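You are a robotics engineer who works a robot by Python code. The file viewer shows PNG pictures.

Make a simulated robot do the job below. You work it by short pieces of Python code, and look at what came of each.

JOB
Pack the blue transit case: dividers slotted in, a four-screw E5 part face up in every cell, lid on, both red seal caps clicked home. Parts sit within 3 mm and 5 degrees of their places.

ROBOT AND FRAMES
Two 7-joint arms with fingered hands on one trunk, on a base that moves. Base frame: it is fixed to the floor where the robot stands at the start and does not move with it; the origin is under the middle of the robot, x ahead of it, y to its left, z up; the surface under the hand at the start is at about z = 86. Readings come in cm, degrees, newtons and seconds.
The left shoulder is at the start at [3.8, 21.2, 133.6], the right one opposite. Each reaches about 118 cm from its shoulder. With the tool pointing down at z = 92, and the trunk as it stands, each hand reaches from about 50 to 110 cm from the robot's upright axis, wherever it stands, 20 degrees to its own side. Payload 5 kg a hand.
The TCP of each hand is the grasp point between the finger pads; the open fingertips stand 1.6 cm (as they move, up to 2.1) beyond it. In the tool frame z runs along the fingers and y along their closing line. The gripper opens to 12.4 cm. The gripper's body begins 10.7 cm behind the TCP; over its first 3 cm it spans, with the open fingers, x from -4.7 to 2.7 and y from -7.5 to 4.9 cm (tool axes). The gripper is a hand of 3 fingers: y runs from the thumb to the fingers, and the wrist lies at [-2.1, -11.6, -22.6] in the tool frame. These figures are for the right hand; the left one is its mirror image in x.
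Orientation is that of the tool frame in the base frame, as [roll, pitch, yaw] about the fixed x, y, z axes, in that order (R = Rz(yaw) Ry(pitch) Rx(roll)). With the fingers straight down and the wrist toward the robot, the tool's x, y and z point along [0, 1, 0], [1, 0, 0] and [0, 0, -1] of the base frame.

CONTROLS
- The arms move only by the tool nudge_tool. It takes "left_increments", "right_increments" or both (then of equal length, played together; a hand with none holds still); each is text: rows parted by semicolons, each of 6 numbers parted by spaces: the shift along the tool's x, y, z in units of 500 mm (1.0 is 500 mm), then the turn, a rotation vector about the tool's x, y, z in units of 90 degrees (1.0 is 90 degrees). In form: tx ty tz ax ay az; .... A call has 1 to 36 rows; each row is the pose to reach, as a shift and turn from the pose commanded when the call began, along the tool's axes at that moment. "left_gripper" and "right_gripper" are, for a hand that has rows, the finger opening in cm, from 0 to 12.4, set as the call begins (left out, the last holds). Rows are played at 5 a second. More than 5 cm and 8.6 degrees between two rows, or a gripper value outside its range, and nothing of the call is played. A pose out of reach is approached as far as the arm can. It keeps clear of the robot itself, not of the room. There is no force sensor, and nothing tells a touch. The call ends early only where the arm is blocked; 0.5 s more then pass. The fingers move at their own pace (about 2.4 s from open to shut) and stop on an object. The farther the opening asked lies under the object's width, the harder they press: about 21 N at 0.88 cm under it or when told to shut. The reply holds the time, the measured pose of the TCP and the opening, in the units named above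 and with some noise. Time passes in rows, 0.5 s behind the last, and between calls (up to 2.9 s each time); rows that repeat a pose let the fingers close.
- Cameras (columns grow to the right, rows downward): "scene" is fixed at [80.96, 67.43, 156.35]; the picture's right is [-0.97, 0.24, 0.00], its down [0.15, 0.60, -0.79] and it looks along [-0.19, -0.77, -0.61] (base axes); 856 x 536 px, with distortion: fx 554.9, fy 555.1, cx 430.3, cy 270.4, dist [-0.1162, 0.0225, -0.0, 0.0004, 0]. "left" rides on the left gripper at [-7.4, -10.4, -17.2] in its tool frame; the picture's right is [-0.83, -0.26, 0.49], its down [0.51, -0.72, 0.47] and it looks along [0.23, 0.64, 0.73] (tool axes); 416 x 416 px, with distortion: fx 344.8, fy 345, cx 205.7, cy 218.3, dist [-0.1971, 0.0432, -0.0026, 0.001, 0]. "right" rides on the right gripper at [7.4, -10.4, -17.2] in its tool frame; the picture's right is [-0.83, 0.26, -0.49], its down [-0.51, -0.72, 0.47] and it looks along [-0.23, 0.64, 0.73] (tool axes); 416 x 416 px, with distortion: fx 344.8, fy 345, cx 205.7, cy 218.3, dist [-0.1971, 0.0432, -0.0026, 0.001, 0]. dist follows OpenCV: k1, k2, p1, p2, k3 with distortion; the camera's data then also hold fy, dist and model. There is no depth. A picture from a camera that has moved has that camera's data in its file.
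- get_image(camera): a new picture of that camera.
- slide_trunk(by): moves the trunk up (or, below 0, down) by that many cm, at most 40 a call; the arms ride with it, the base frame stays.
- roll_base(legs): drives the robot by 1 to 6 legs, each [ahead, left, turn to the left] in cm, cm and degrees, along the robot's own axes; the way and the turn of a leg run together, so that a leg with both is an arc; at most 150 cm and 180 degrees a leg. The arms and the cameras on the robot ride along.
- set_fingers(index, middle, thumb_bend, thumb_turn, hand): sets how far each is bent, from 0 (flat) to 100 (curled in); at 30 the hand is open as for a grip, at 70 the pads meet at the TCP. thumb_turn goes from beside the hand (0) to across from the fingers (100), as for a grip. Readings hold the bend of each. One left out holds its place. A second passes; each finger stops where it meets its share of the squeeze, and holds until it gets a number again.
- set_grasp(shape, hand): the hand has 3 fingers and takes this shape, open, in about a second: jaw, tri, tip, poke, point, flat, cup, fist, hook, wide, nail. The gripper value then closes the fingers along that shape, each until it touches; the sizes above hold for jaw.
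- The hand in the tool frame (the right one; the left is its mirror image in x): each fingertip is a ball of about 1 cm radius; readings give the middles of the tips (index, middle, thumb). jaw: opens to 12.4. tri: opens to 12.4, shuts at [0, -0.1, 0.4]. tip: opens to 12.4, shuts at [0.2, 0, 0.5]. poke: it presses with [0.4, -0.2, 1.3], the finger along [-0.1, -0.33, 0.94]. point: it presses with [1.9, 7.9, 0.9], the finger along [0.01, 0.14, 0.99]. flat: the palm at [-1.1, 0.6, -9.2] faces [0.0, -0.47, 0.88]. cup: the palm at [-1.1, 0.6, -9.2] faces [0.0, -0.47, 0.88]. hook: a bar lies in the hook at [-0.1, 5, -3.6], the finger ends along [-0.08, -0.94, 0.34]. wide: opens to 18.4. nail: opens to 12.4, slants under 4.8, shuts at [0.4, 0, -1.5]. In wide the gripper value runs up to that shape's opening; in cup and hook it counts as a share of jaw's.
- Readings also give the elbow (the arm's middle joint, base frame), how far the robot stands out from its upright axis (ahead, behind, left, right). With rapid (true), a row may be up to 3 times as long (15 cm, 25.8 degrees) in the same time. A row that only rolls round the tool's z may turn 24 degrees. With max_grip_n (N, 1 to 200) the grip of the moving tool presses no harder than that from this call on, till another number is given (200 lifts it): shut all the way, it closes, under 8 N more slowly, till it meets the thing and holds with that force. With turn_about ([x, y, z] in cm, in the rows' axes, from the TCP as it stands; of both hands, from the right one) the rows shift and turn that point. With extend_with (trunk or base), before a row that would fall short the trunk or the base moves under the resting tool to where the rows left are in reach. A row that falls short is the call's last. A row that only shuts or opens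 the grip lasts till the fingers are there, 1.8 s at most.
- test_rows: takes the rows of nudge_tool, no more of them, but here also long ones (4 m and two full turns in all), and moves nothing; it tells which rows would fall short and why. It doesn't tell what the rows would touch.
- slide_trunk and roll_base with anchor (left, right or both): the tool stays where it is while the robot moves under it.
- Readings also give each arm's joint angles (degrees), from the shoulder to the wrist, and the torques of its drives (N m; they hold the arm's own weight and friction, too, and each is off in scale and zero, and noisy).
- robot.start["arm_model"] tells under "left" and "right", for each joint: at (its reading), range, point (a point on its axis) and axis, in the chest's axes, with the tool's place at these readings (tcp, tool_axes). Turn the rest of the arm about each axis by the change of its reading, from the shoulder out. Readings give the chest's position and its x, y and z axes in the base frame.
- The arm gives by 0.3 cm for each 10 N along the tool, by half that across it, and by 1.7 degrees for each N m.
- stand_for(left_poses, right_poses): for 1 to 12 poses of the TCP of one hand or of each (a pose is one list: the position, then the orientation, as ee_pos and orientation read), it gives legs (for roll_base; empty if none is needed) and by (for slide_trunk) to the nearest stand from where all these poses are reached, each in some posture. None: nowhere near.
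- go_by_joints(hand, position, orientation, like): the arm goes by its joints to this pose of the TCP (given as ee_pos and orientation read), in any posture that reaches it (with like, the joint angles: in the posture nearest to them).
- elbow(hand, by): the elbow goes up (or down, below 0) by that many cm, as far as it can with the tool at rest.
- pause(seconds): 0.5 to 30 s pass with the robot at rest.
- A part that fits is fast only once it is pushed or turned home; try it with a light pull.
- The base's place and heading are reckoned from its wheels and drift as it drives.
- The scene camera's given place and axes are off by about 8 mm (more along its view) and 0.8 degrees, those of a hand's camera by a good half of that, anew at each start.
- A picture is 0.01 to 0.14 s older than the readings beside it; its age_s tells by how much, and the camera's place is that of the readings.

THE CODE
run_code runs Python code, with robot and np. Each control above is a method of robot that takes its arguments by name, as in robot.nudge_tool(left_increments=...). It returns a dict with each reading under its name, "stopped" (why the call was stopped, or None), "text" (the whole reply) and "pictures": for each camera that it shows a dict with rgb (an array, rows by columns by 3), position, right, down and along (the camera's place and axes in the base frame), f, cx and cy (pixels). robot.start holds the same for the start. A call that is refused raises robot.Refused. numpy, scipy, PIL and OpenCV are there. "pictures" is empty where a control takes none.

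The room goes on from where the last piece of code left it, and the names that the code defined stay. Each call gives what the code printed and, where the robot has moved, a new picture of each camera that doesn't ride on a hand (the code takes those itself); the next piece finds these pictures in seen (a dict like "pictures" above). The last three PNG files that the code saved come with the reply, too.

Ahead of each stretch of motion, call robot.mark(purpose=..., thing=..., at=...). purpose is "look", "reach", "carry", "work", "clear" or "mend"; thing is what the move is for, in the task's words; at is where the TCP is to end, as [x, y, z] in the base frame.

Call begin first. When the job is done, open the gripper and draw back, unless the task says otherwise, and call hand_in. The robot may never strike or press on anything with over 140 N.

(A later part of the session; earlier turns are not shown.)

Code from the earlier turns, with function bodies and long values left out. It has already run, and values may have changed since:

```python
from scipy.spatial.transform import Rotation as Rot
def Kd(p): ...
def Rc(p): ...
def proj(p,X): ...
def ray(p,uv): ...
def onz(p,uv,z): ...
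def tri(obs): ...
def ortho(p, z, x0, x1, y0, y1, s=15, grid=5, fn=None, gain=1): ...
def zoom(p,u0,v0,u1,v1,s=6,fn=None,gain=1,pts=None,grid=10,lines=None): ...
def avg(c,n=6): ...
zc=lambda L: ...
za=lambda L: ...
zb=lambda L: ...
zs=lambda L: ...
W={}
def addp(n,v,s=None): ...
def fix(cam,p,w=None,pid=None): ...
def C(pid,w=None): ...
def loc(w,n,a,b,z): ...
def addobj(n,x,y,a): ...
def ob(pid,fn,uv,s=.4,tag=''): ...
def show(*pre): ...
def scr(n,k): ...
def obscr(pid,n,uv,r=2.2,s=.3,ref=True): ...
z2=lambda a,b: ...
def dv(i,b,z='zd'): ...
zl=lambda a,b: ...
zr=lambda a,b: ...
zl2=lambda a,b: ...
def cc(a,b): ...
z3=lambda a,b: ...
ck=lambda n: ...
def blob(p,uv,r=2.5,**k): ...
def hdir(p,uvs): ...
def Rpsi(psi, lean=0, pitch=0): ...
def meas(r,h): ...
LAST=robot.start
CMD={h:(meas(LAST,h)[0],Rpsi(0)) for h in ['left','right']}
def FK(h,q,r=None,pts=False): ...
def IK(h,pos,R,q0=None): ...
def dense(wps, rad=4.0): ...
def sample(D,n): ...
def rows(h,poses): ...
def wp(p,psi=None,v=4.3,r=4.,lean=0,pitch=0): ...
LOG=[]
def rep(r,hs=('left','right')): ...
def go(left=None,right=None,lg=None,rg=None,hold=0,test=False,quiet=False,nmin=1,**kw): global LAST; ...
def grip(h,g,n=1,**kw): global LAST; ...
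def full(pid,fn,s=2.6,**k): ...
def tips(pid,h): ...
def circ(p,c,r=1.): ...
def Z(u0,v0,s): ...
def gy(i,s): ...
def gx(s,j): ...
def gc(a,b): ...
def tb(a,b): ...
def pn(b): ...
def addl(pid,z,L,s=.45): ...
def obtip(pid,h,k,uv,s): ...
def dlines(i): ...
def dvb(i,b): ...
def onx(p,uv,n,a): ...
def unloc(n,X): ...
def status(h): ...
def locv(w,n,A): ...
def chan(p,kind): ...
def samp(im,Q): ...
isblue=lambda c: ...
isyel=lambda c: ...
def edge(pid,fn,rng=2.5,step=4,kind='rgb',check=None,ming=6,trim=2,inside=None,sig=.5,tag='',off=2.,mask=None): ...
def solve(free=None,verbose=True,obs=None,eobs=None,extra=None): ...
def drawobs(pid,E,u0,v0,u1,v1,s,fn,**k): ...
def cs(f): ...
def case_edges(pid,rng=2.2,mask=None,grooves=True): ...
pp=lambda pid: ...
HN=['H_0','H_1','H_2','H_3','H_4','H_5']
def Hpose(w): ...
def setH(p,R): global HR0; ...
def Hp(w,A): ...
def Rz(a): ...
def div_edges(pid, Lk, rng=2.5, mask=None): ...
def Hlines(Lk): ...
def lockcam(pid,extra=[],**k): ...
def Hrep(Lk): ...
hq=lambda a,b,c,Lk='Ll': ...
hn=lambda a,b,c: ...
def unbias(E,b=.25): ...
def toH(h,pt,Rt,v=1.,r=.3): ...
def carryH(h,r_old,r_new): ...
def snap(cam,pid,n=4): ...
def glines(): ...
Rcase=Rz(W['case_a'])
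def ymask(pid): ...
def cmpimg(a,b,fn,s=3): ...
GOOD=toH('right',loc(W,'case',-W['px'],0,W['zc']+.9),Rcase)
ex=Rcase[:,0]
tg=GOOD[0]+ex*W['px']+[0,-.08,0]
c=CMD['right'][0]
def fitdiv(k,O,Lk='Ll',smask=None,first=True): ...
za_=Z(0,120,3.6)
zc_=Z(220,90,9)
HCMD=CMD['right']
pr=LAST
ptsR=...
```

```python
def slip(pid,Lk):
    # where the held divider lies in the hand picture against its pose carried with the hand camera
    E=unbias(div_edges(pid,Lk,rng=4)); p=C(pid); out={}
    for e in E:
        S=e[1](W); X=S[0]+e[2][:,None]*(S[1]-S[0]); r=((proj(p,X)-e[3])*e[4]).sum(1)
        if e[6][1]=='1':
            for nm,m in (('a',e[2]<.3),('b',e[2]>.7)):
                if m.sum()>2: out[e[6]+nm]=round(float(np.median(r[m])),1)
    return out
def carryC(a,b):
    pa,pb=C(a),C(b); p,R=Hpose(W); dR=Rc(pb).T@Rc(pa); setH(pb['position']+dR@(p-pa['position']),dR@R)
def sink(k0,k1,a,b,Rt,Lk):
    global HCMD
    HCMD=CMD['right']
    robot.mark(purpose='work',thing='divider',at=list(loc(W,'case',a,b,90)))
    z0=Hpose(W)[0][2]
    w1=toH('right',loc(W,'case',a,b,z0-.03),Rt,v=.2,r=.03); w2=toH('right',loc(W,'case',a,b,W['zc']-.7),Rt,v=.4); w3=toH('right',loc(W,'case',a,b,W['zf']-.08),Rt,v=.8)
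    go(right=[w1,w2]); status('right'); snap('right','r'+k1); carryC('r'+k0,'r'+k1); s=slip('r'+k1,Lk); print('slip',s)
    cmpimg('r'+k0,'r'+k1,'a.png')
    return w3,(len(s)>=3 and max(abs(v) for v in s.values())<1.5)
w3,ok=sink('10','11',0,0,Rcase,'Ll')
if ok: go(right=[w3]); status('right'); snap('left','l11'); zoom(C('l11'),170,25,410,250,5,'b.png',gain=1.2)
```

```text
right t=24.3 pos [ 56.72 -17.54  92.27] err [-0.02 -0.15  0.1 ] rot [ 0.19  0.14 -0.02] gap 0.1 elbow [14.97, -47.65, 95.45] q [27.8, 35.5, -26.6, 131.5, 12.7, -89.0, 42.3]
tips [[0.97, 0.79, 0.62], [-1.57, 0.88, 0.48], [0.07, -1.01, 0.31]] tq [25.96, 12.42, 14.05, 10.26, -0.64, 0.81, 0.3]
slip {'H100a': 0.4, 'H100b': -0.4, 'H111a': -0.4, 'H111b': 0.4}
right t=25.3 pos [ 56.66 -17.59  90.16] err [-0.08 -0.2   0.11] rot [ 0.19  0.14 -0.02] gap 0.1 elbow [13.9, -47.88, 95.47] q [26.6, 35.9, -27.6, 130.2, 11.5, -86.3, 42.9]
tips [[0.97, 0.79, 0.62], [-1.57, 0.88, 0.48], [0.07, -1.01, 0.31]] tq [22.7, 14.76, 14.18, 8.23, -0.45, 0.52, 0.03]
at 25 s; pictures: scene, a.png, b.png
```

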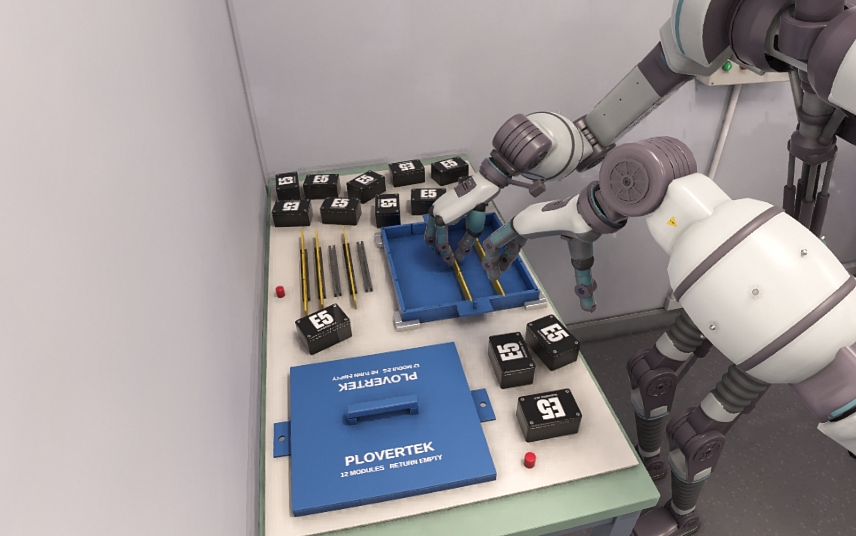

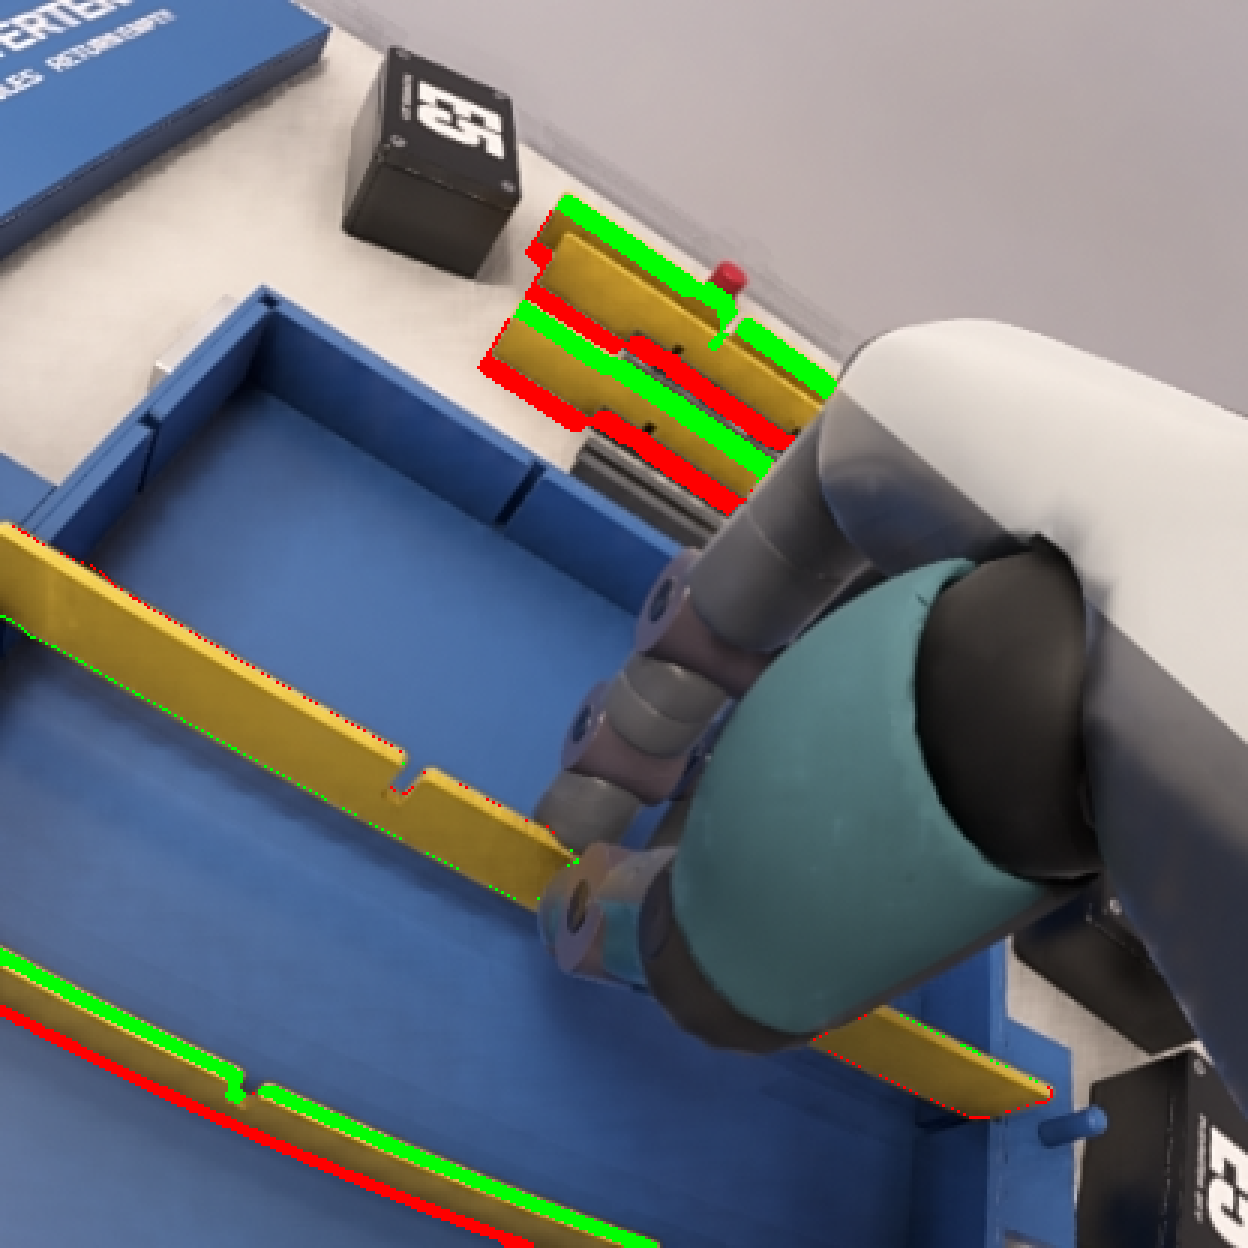

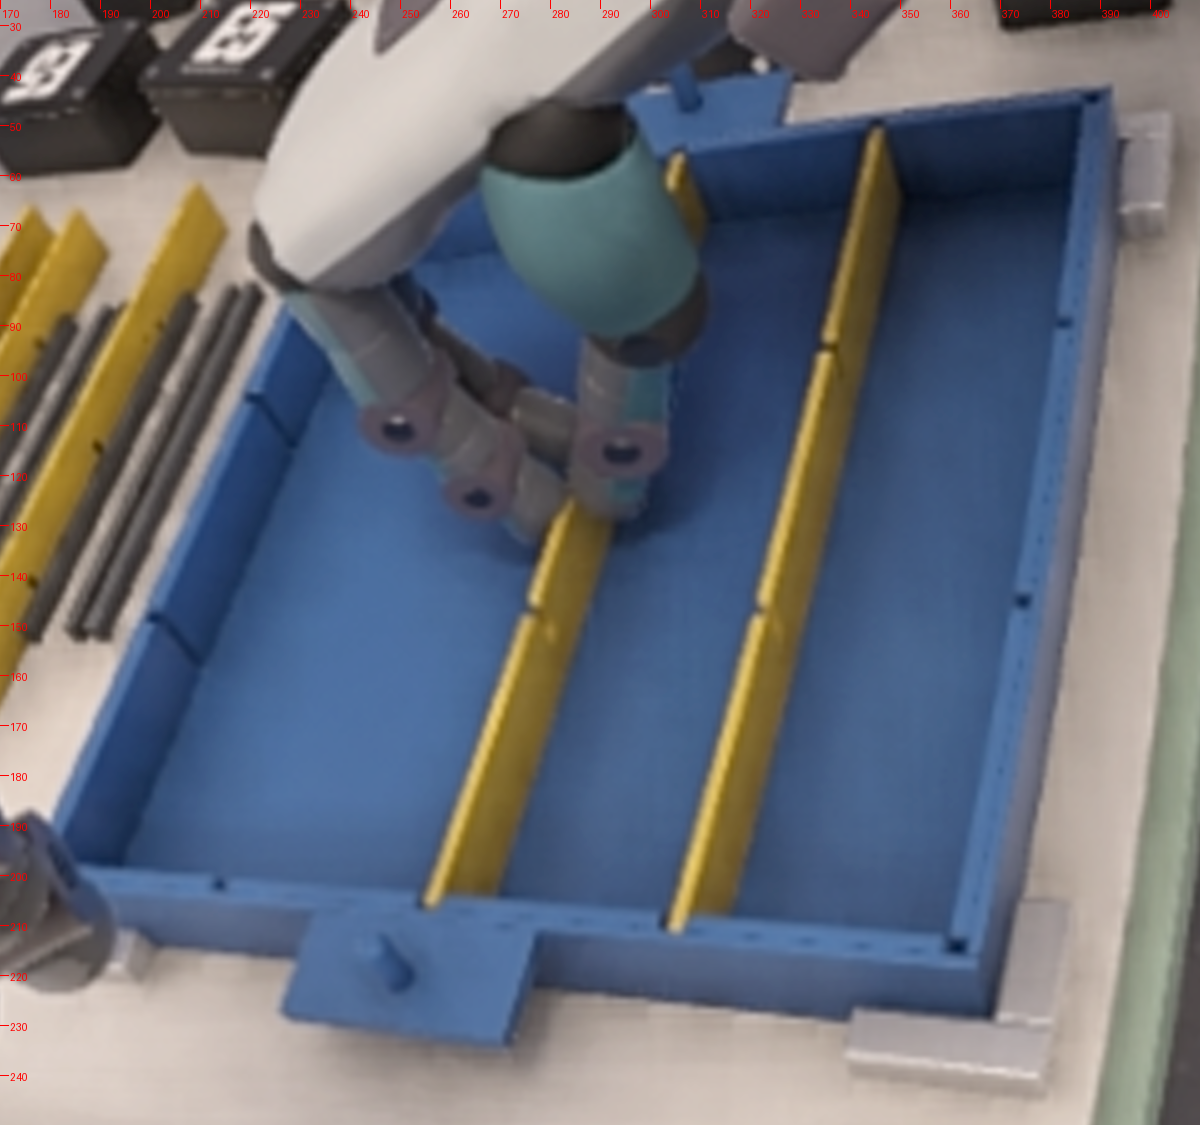

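```python
robot.mark(purpose='clear',thing='long divider',at=list(CMD['right'][0]+[0,0,4]))
grip('right',1.1)
c=CMD['right']; n=loc(W,'d4',.05,0.05,89.5)
robot.mark(purpose='reach',thing='long divider',at=list(n))
go(right=[wp(c[0]+[0,0,5.5],c[1],v=3,r=3),wp(n+[0,0,5.5],-1.5,r=3),wp(n+[0,0,2],-1.5,v=1.5,r=.3),wp(n,-1.5,v=.9)]); status('right')
assert abs(LAST['right_ee_pos'][2]-n[2])<.4
grip('right',0); status('right')
snap('right','r12')
zoom(C('r12'),0,150,416,416,3.2,'a.png',gain=1.2,grid=20)
```

```text
right t=26.8 pos [ 56.73 -17.48  89.96] err [-0.01 -0.09 -0.09] rot [ 0.19  0.14 -0.02] gap 0.93 elbow [14.0, -47.8, 94.89] q [26.5, 35.9, -27.6, 130.2, 11.4, -86.3, 43.0]
tips [[0.85, 1.53, 0.44], [-1.6, 1.53, 0.48], [0.01, -1.6, 0.36]] [66.0, 67.0, 67.0, 100.0]
right t=30.1 pos [ 86.03 -23.16  89.49] err [-0.08 -0.05 -0.01] rot [-0.  -0.1  0. ] gap 0.93 elbow [33.93, -39.79, 101.65] q [55.2, 25.0, -28.5, 82.6, 23.1, -73.6, 24.4]
tips [[0.85, 1.53, 0.44], [-1.6, 1.53, 0.48], [0.01, -1.6, 0.36]] tq [48.7, 10.44, 16.05, 10.1, -0.14, 0.75, 0.11]
right t=31.0 pos [ 86.01 -23.22  89.6 ] err [-0.1  -0.11  0.1 ] rot [-0.  -0.1  0. ] gap 0.02 elbow [33.93, -39.79, 101.65] q [55.2, 25.0, -28.5, 82.5, 23.1, -73.6, 24.4]
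tips [[0.78, 0.87, 0.51], [-1.52, 0.87, 0.51], [-0.05, -0.97, 0.32]] [70.0, 70.0, 70.0, 100.0]
tips [[0.78, 0.87, 0.51], [-1.52, 0.87, 0.51], [-0.05, -0.97, 0.32]] tq [48.63, 8.52, 15.3, 10.11, 0.02, 0.84, -0.02]
at 31 s; pictures: scene, a.png
```

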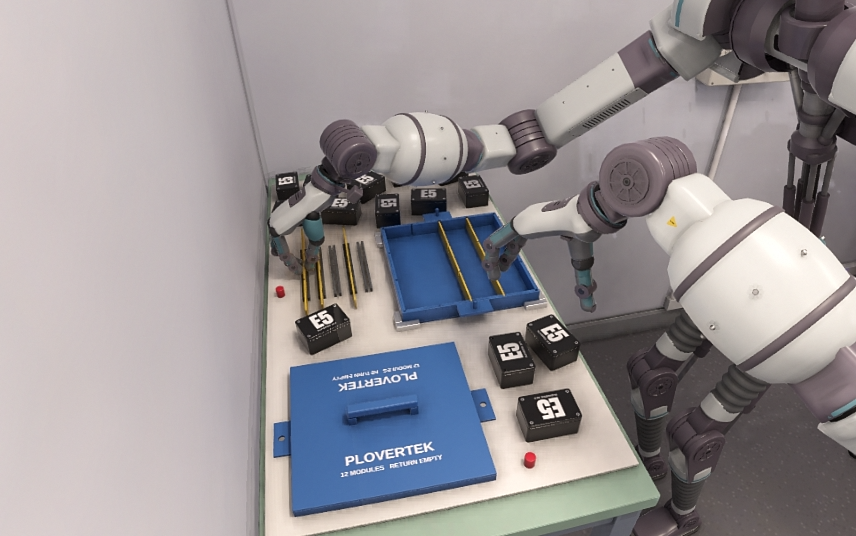

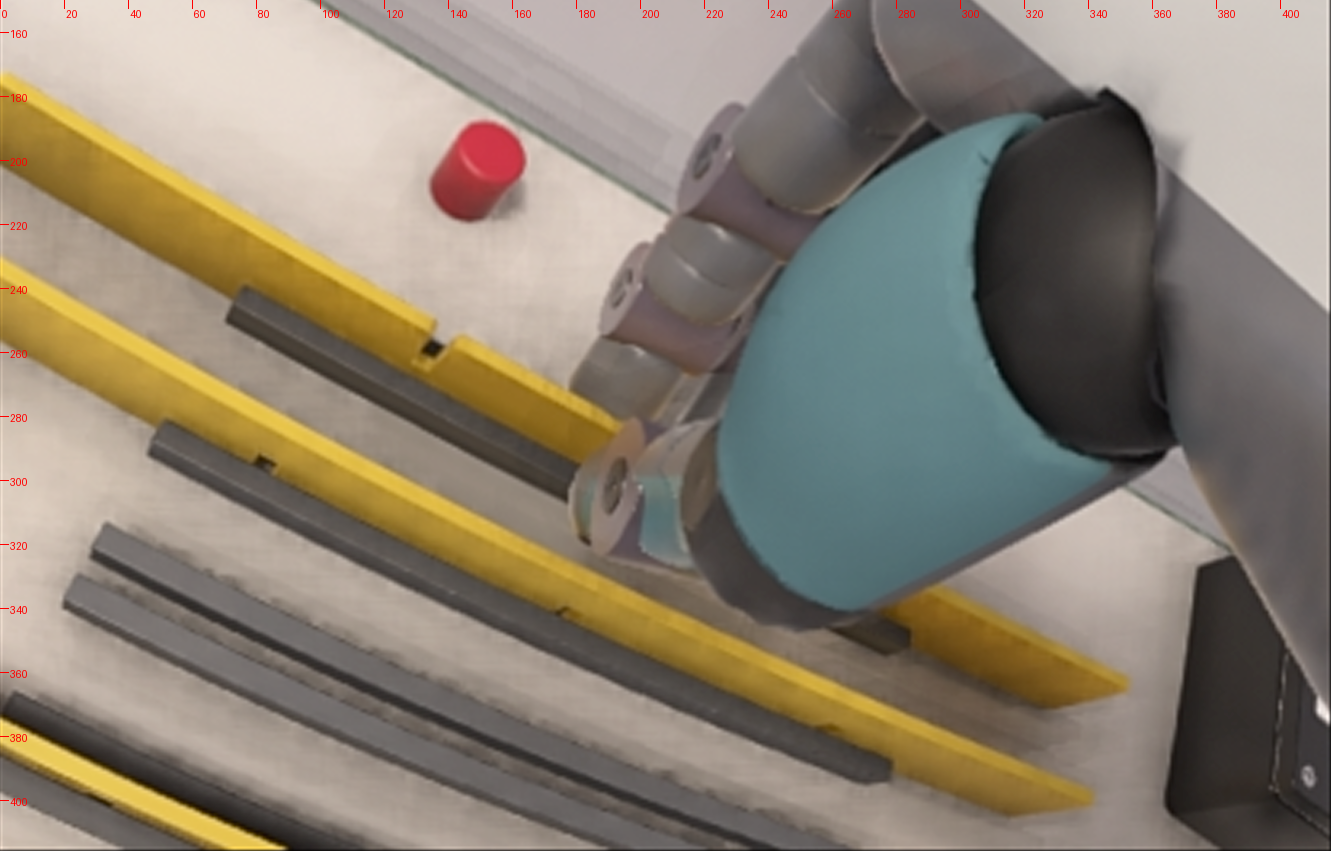

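```python
Rg=Rot.from_rotvec(np.radians([0,-3,0])).as_matrix()@Rpsi(-1.2)
tg=loc(W,'case',W['px']+.05,0.05,W['zc']+.75+2.45)
robot.mark(purpose='carry',thing='long divider',at=[tg[0],tg[1],90])
c=CMD['right'][0]
go(right=[wp(c+[-.03,0,2.5],-1.5,v=1.2,r=.5),wp(c+[-.03,0,6.7],-1.5,v=3,r=3),wp([tg[0]+3,tg[1],96.0],Rg,r=2),wp(tg,Rg,v=2)]); status('right')
snap('right','r13');snap('left','l13');snap('scene','s13')
setH(loc(W,'case',W['px'],0,W['zc']+.75),Rcase)
Er=lockcam('r13'); El=lockcam('l13')
zoom(C('r13'),0,120,380,400,3.6,'a.png',lines=Hlines('Ll'),gain=1.3,grid=20)
zoom(C('l13'),180,90,280,225,9,'c.png',lines=Hlines('Ll'),gain=1.3)
```

```text
right t=33.7 pos [ 62.8  -17.67  93.36] err [-0.03 -0.11  0.01] rot [-0.06  0.2   0.1 ] gap 0.02 elbow [19.94, -46.01, 95.99] q [35.0, 33.1, -26.8, 123.8, 16.5, -89.3, 39.2]
tips [[0.8, 0.88, 0.5], [-1.55, 0.82, 0.5], [-0.05, -0.97, 0.32]] tq [31.51, 11.94, 16.03, 9.3, -0.41, 0.95, -0.01]
at 34 s; pictures: scene, a.png, c.png
```

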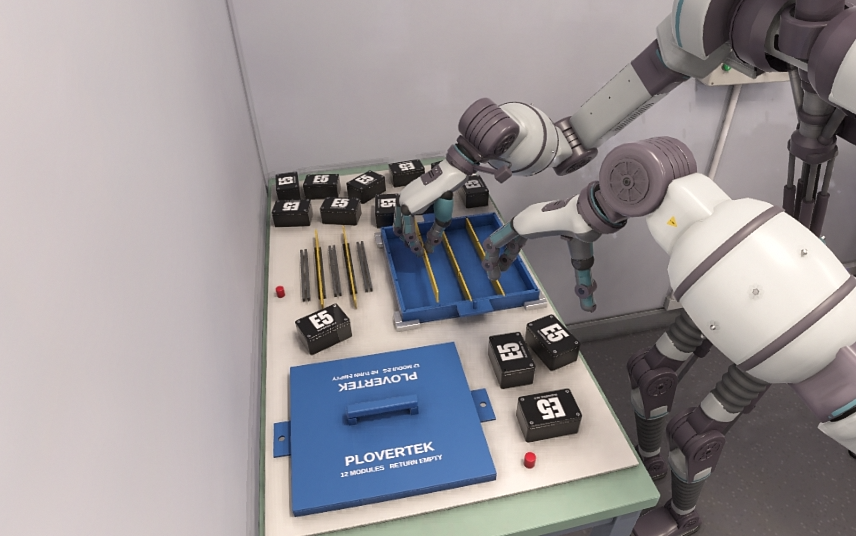

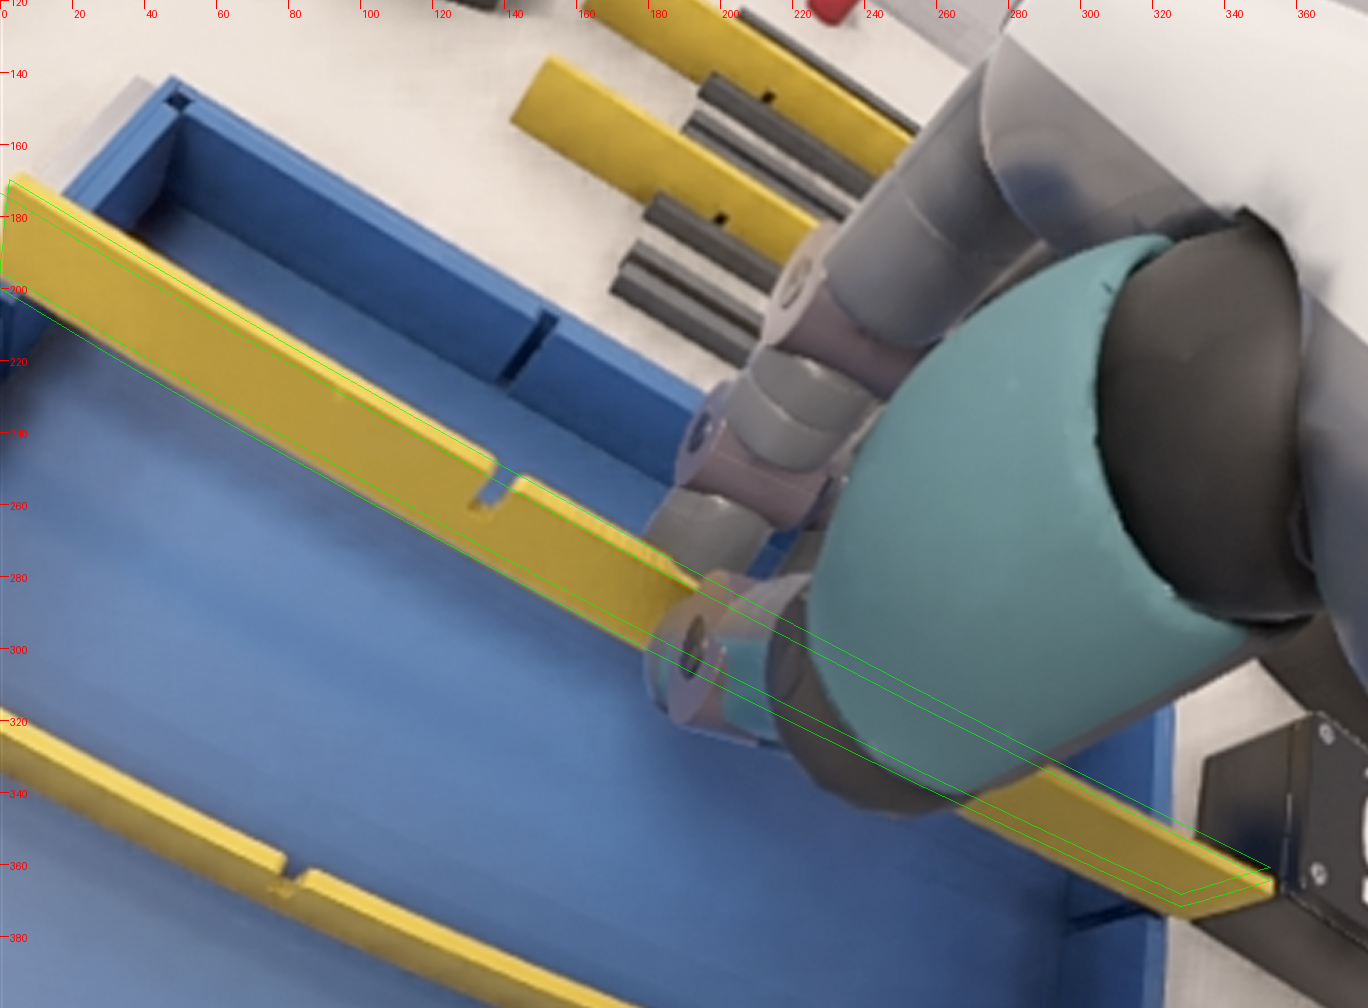

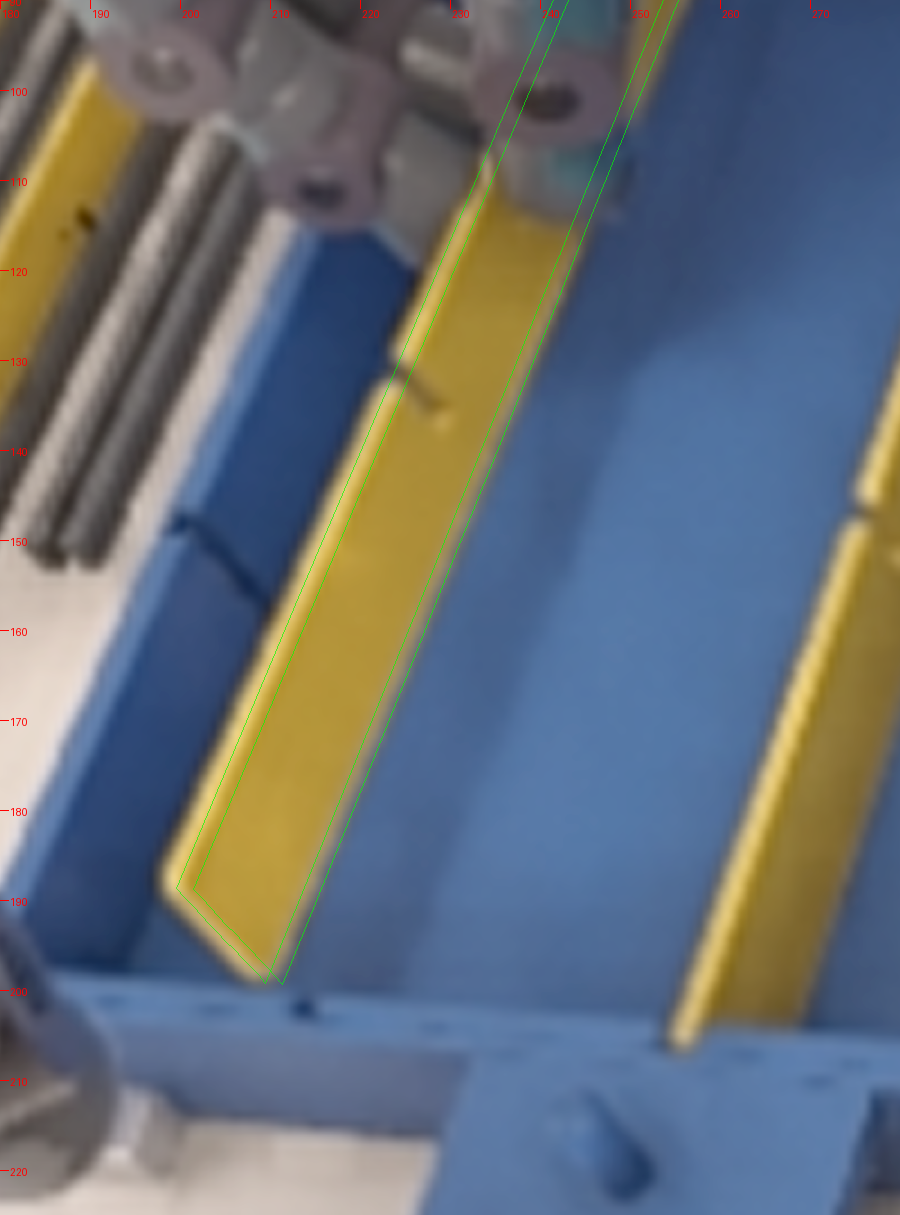

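```python
za_=Z(0,120,3.6); zc_=Z(180,90,9)
E=fitdiv('13',[('r13',hq(0,-1,1),za_(1274,886),.6),('r13',hq(.15,1,1),za_(20,169),.7),('r13',hn(.15,4.4,1),za_(511,467),.6),('l13',hq(0,1,1),zc_(172,884),.6),('l13',hq(0,1,0),zc_(266,985),.7),('l13',hn(0,4.4,1),zc_(395,369),.6)])
def trueup(k0,k1,a,b,Rt,Lk,feats,dz=.28):
    global HCMD
    HCMD=CMD['right']; pr=LAST
    pts=[(f,proj(C('r'+k0),f(W))) for f in feats]
    go(right=[toH('right',loc(W,'case',a,b,W['zc']+dz),Rt,v=.6)],nmin=2); status('right')
    snap('right','r'+k1);snap('left','l'+k1);snap('scene','s'+k1); lockcam('r'+k1); carryC('r'+k0,'r'+k1)
    return fitdiv(k1,[('r'+k1,f,uv,.5) for f,uv in pts],Lk,first=False)
E=trueup('13','14',W['px'],0,Rcase,'Ll',[hq(0,-1,1),hq(.15,1,1),hn(.15,4.4,1)])
zoom(C('r14'),285,340,360,395,12,'b.png',lines=Hlines('Ll')+glines(),gain=1.3)
zoom(C('l14'),180,170,260,225,12,'c.png',lines=Hlines('Ll')+glines(),gain=1.3)
```

```text
r13 0.21; l13 0.19; s13 0.09
worst [('l13', 'pt', [-0.4, -0.7]), ('r13', 'gx10.5-1[5]', [-0.8, 0.1]), ('r13', 'pt', [0.2, 0.5]), ('r13', 'pt', [-0.4, 0.4]), ('l13', 'H010[2]', [0.5, 0.0]), ('l13', 'pt', [0.4, -0.1]), ('l13', 'H211[6]', [-0.4, 0.1])]
ends (case frame) bottom+,bottom-,top+,top-
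 [[6.29, 13.29, 90.96], [5.78, -13.37, 90.92], [6.33, 13.28, 93.45], [5.82, -13.37, 93.42]] 
rot vs case [ 0.09  0.92 -1.08] sd [np.float64(0.016), np.float64(0.016), np.float64(0.019), np.float64(0.098), np.float64(0.387), np.float64(0.066)]
right t=34.5 pos [ 62.91 -17.5   92.83] err [ 0.05  0.01 -0.01] rot [-0.26  0.21  0.12] gap 0.02 elbow [19.51, -46.33, 96.04] q [34.5, 33.5, -27.1, 123.7, 16.1, -87.3, 38.4]
tips [[0.8, 0.88, 0.5], [-1.55, 0.82, 0.5], [-0.05, -0.97, 0.32]] tq [30.99, 11.87, 15.74, 8.37, -0.59, 0.78, 0.01]
r14 0.17; l14 0.14; s14 0.21
worst [('r14', 'gx10.5-1[5]', [-0.7, 0.2]), ('s14', 'H110[13]', [0.2, 0.5]), ('r14', 'H111[69]', [-0.1, 0.4]), ('l14', 'H211[6]', [-0.3, 0.1]), ('l14', 'H010[2]', [0.3, 0.1]), ('r14', 'H011[2]', [0.2, 0.2]), ('l14', 'iy11.5[5]', [-0.2, 0.2])]
ends (case frame) bottom+,bottom-,top+,top-
 [[6.25, 13.32, 90.38], [6.13, -13.34, 90.44], [6.25, 13.32, 92.87], [6.13, -13.34, 92.93]] 
rot vs case [-0.13 -0.05 -0.27] sd [np.float64(0.015), np.float64(0.015), np.float64(0.018), np.float64(0.098), np.float64(0.384), np.float64(0.065)]
at 34 s; pictures: scene, b.png, c.png
```

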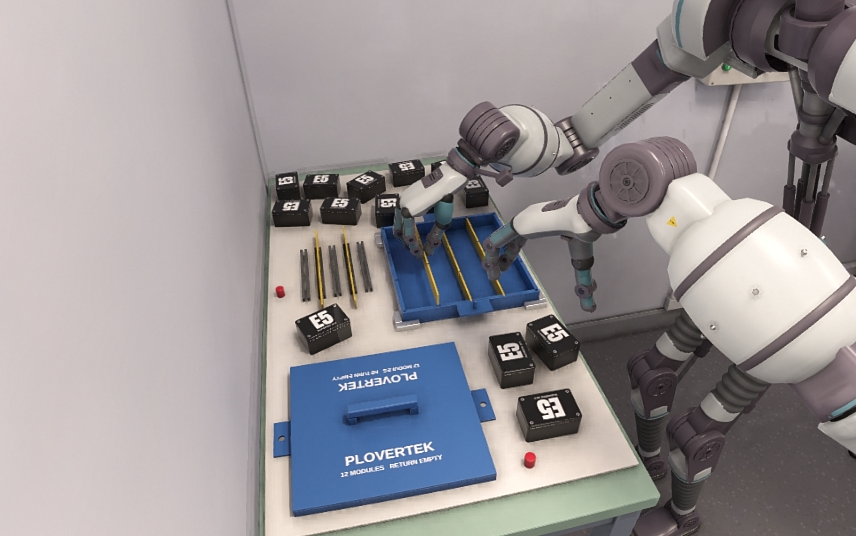

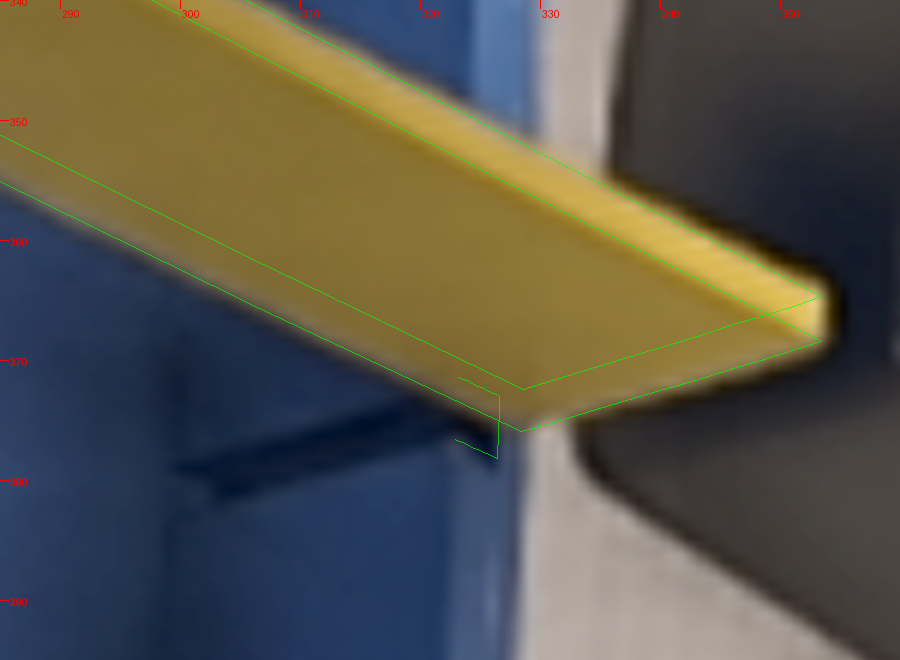

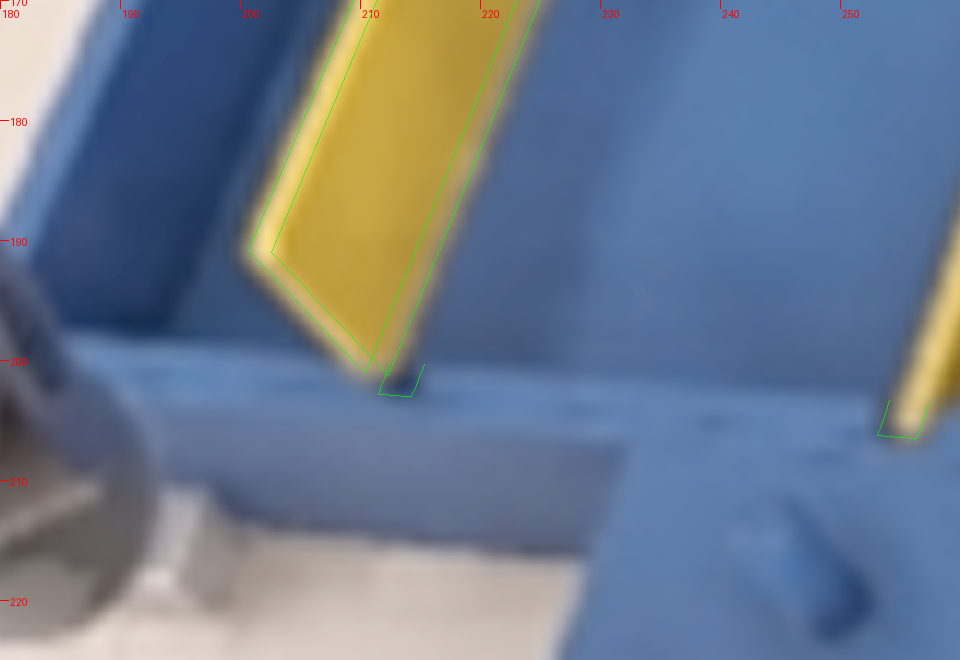

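```python
w3,ok=sink('14','15',W['px'],0,Rcase,'Ll')
if ok: go(right=[w3]); status('right'); snap('left','l15'); zoom(C('l15'),170,25,410,250,5,'b.png',gain=1.2)
```

```text
right t=35.7 pos [ 62.71 -17.62  91.83] err [-0.07 -0.12 -0.05] rot [ 0.11 -0.03 -0.15] gap 0.02 elbow [19.11, -46.39, 95.96] q [33.8, 34.0, -27.5, 123.4, 16.0, -85.7, 39.1]
tips [[0.8, 0.88, 0.5], [-1.55, 0.82, 0.5], [-0.05, -0.97, 0.32]] tq [30.77, 13.14, 15.66, 9.51, -0.36, 0.67, -0.2]
slip {'H100a': -0.1, 'H100b': 0.2, 'H111a': 0.1, 'H111b': -0.2}
right t=36.7 pos [ 62.79 -17.63  89.79] err [ 0.01 -0.13  0.04] rot [ 0.21 -0.03 -0.15] gap 0.02 elbow [18.19, -46.58, 95.32] q [32.3, 33.9, -27.9, 122.1, 14.8, -83.3, 39.1]
tips [[0.8, 0.88, 0.5], [-1.55, 0.82, 0.5], [-0.05, -0.97, 0.32]] tq [27.09, 11.97, 14.09, 9.11, -0.23, 0.57, -0.02]
at 37 s; pictures: scene, a.png, b.png
```

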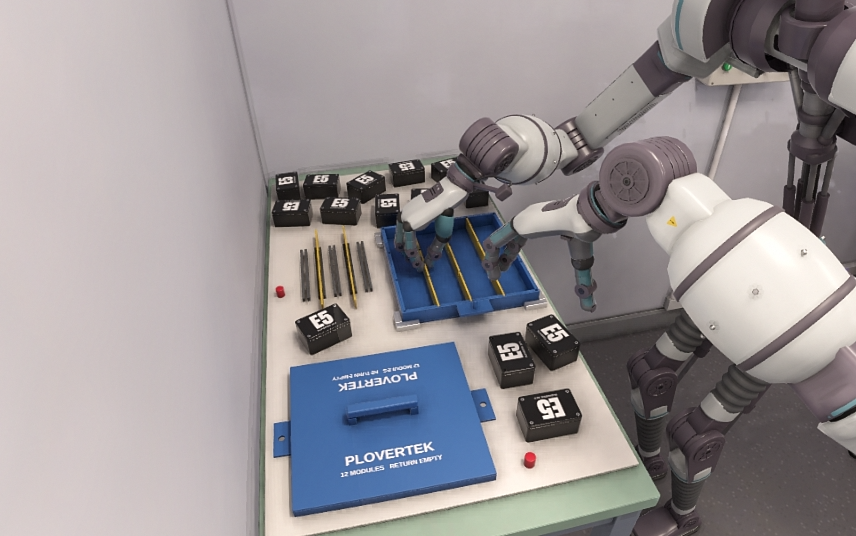

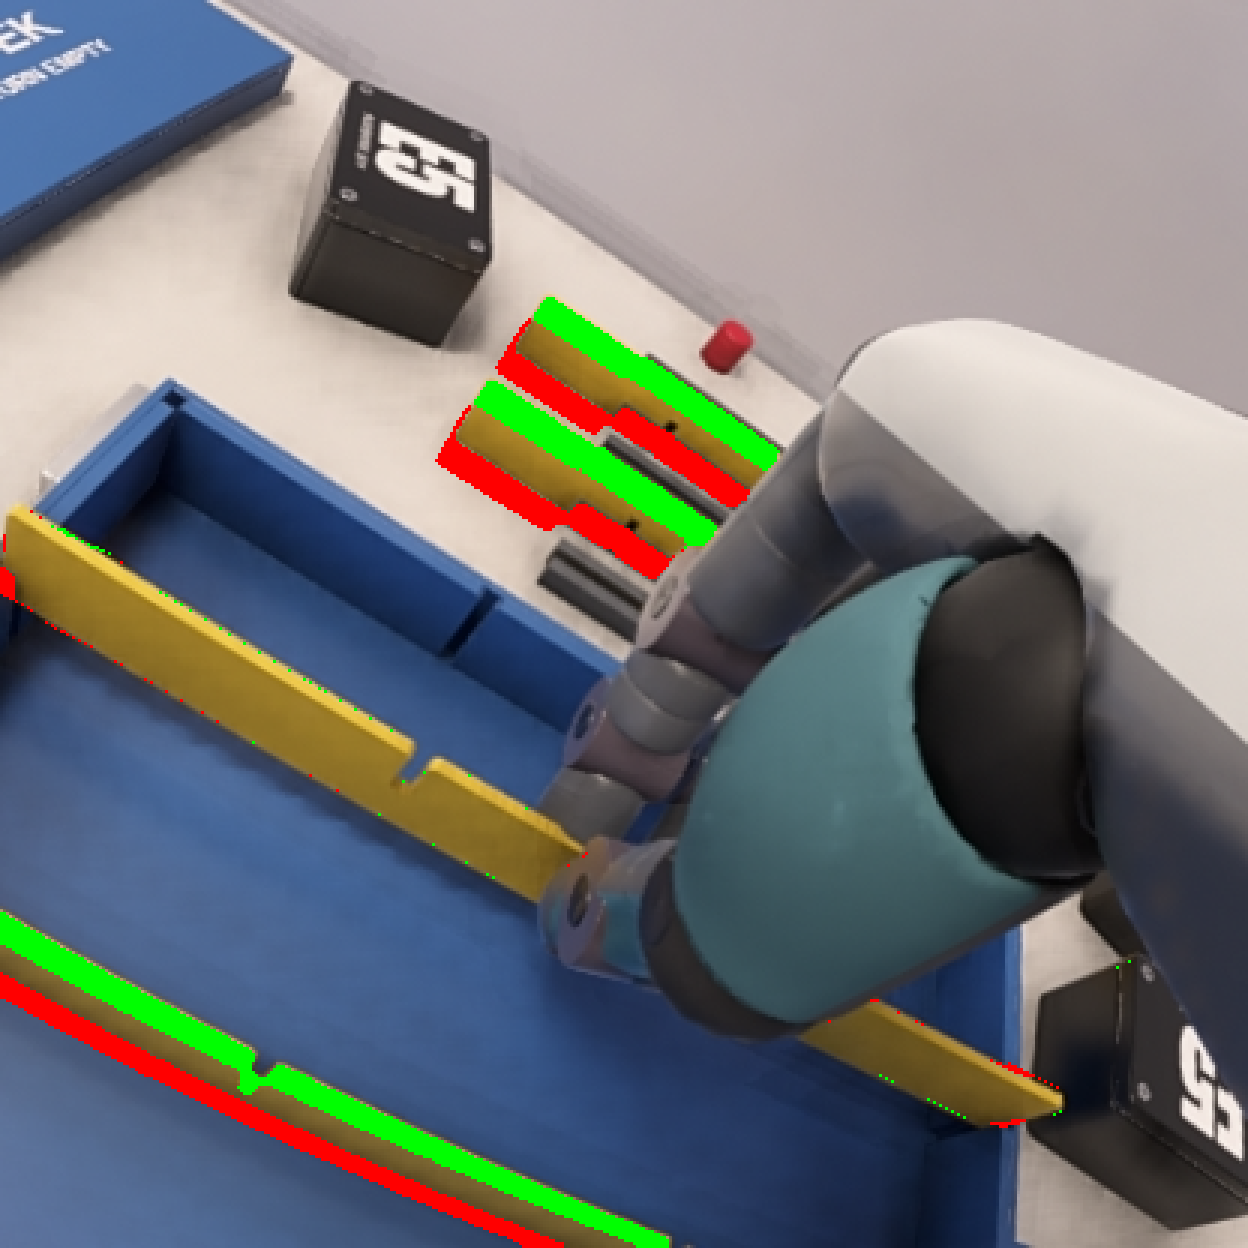

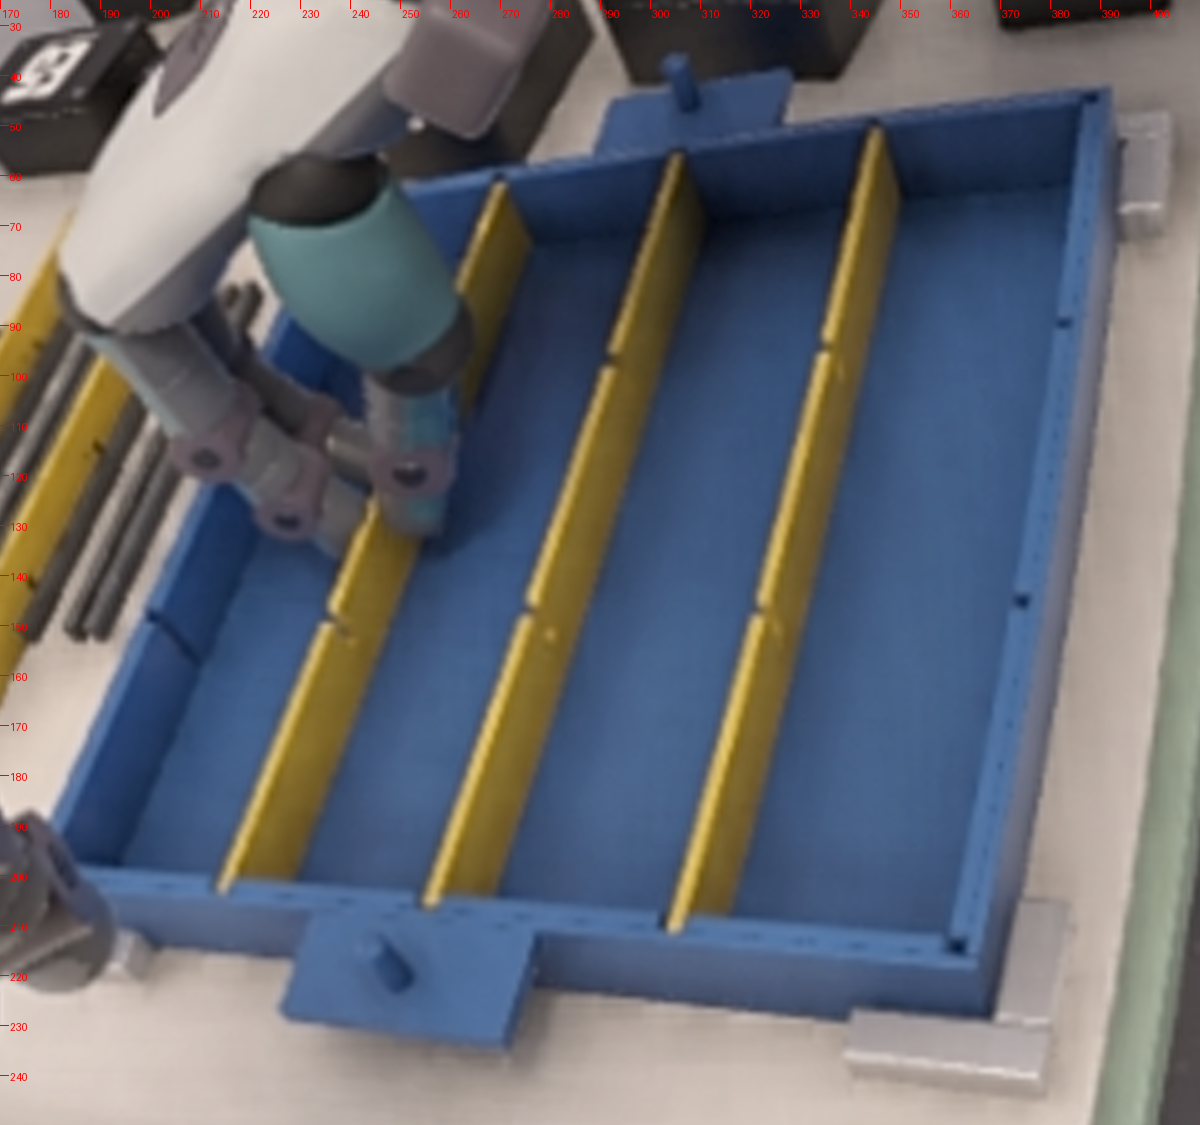

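```python
zoom(C('s14'),540,20,856,400,3.4,'a.png',gain=1.6,grid=20)
print([ (r['stands out'][3],r['right_elbow'][1]) for r in LOG[:6]])
```

```text
[(66.3, -56.52), (54.2, -45.24), (53.8, -44.78), (53.8, -44.33), (57.6, -48.69), (58.4, -49.44)]
at 37 s; pictures: a.png
```

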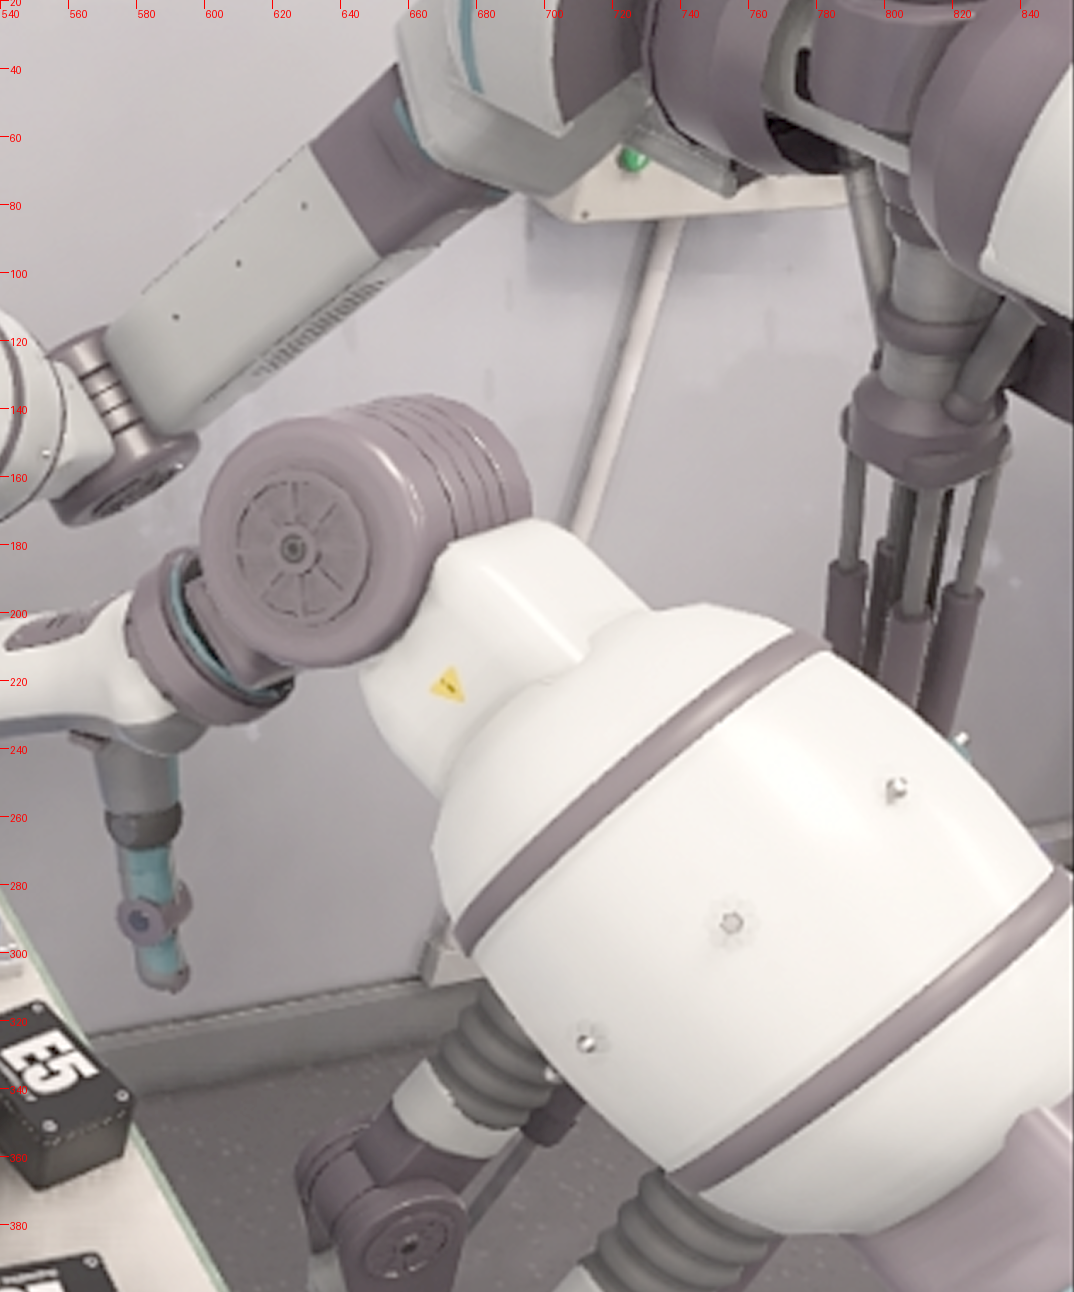

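```python
zoom(C('s0'),540,20,856,400,3.4,'b.png',gain=1.6,grid=20)
```

```text
at 37 s; pictures: b.png
```

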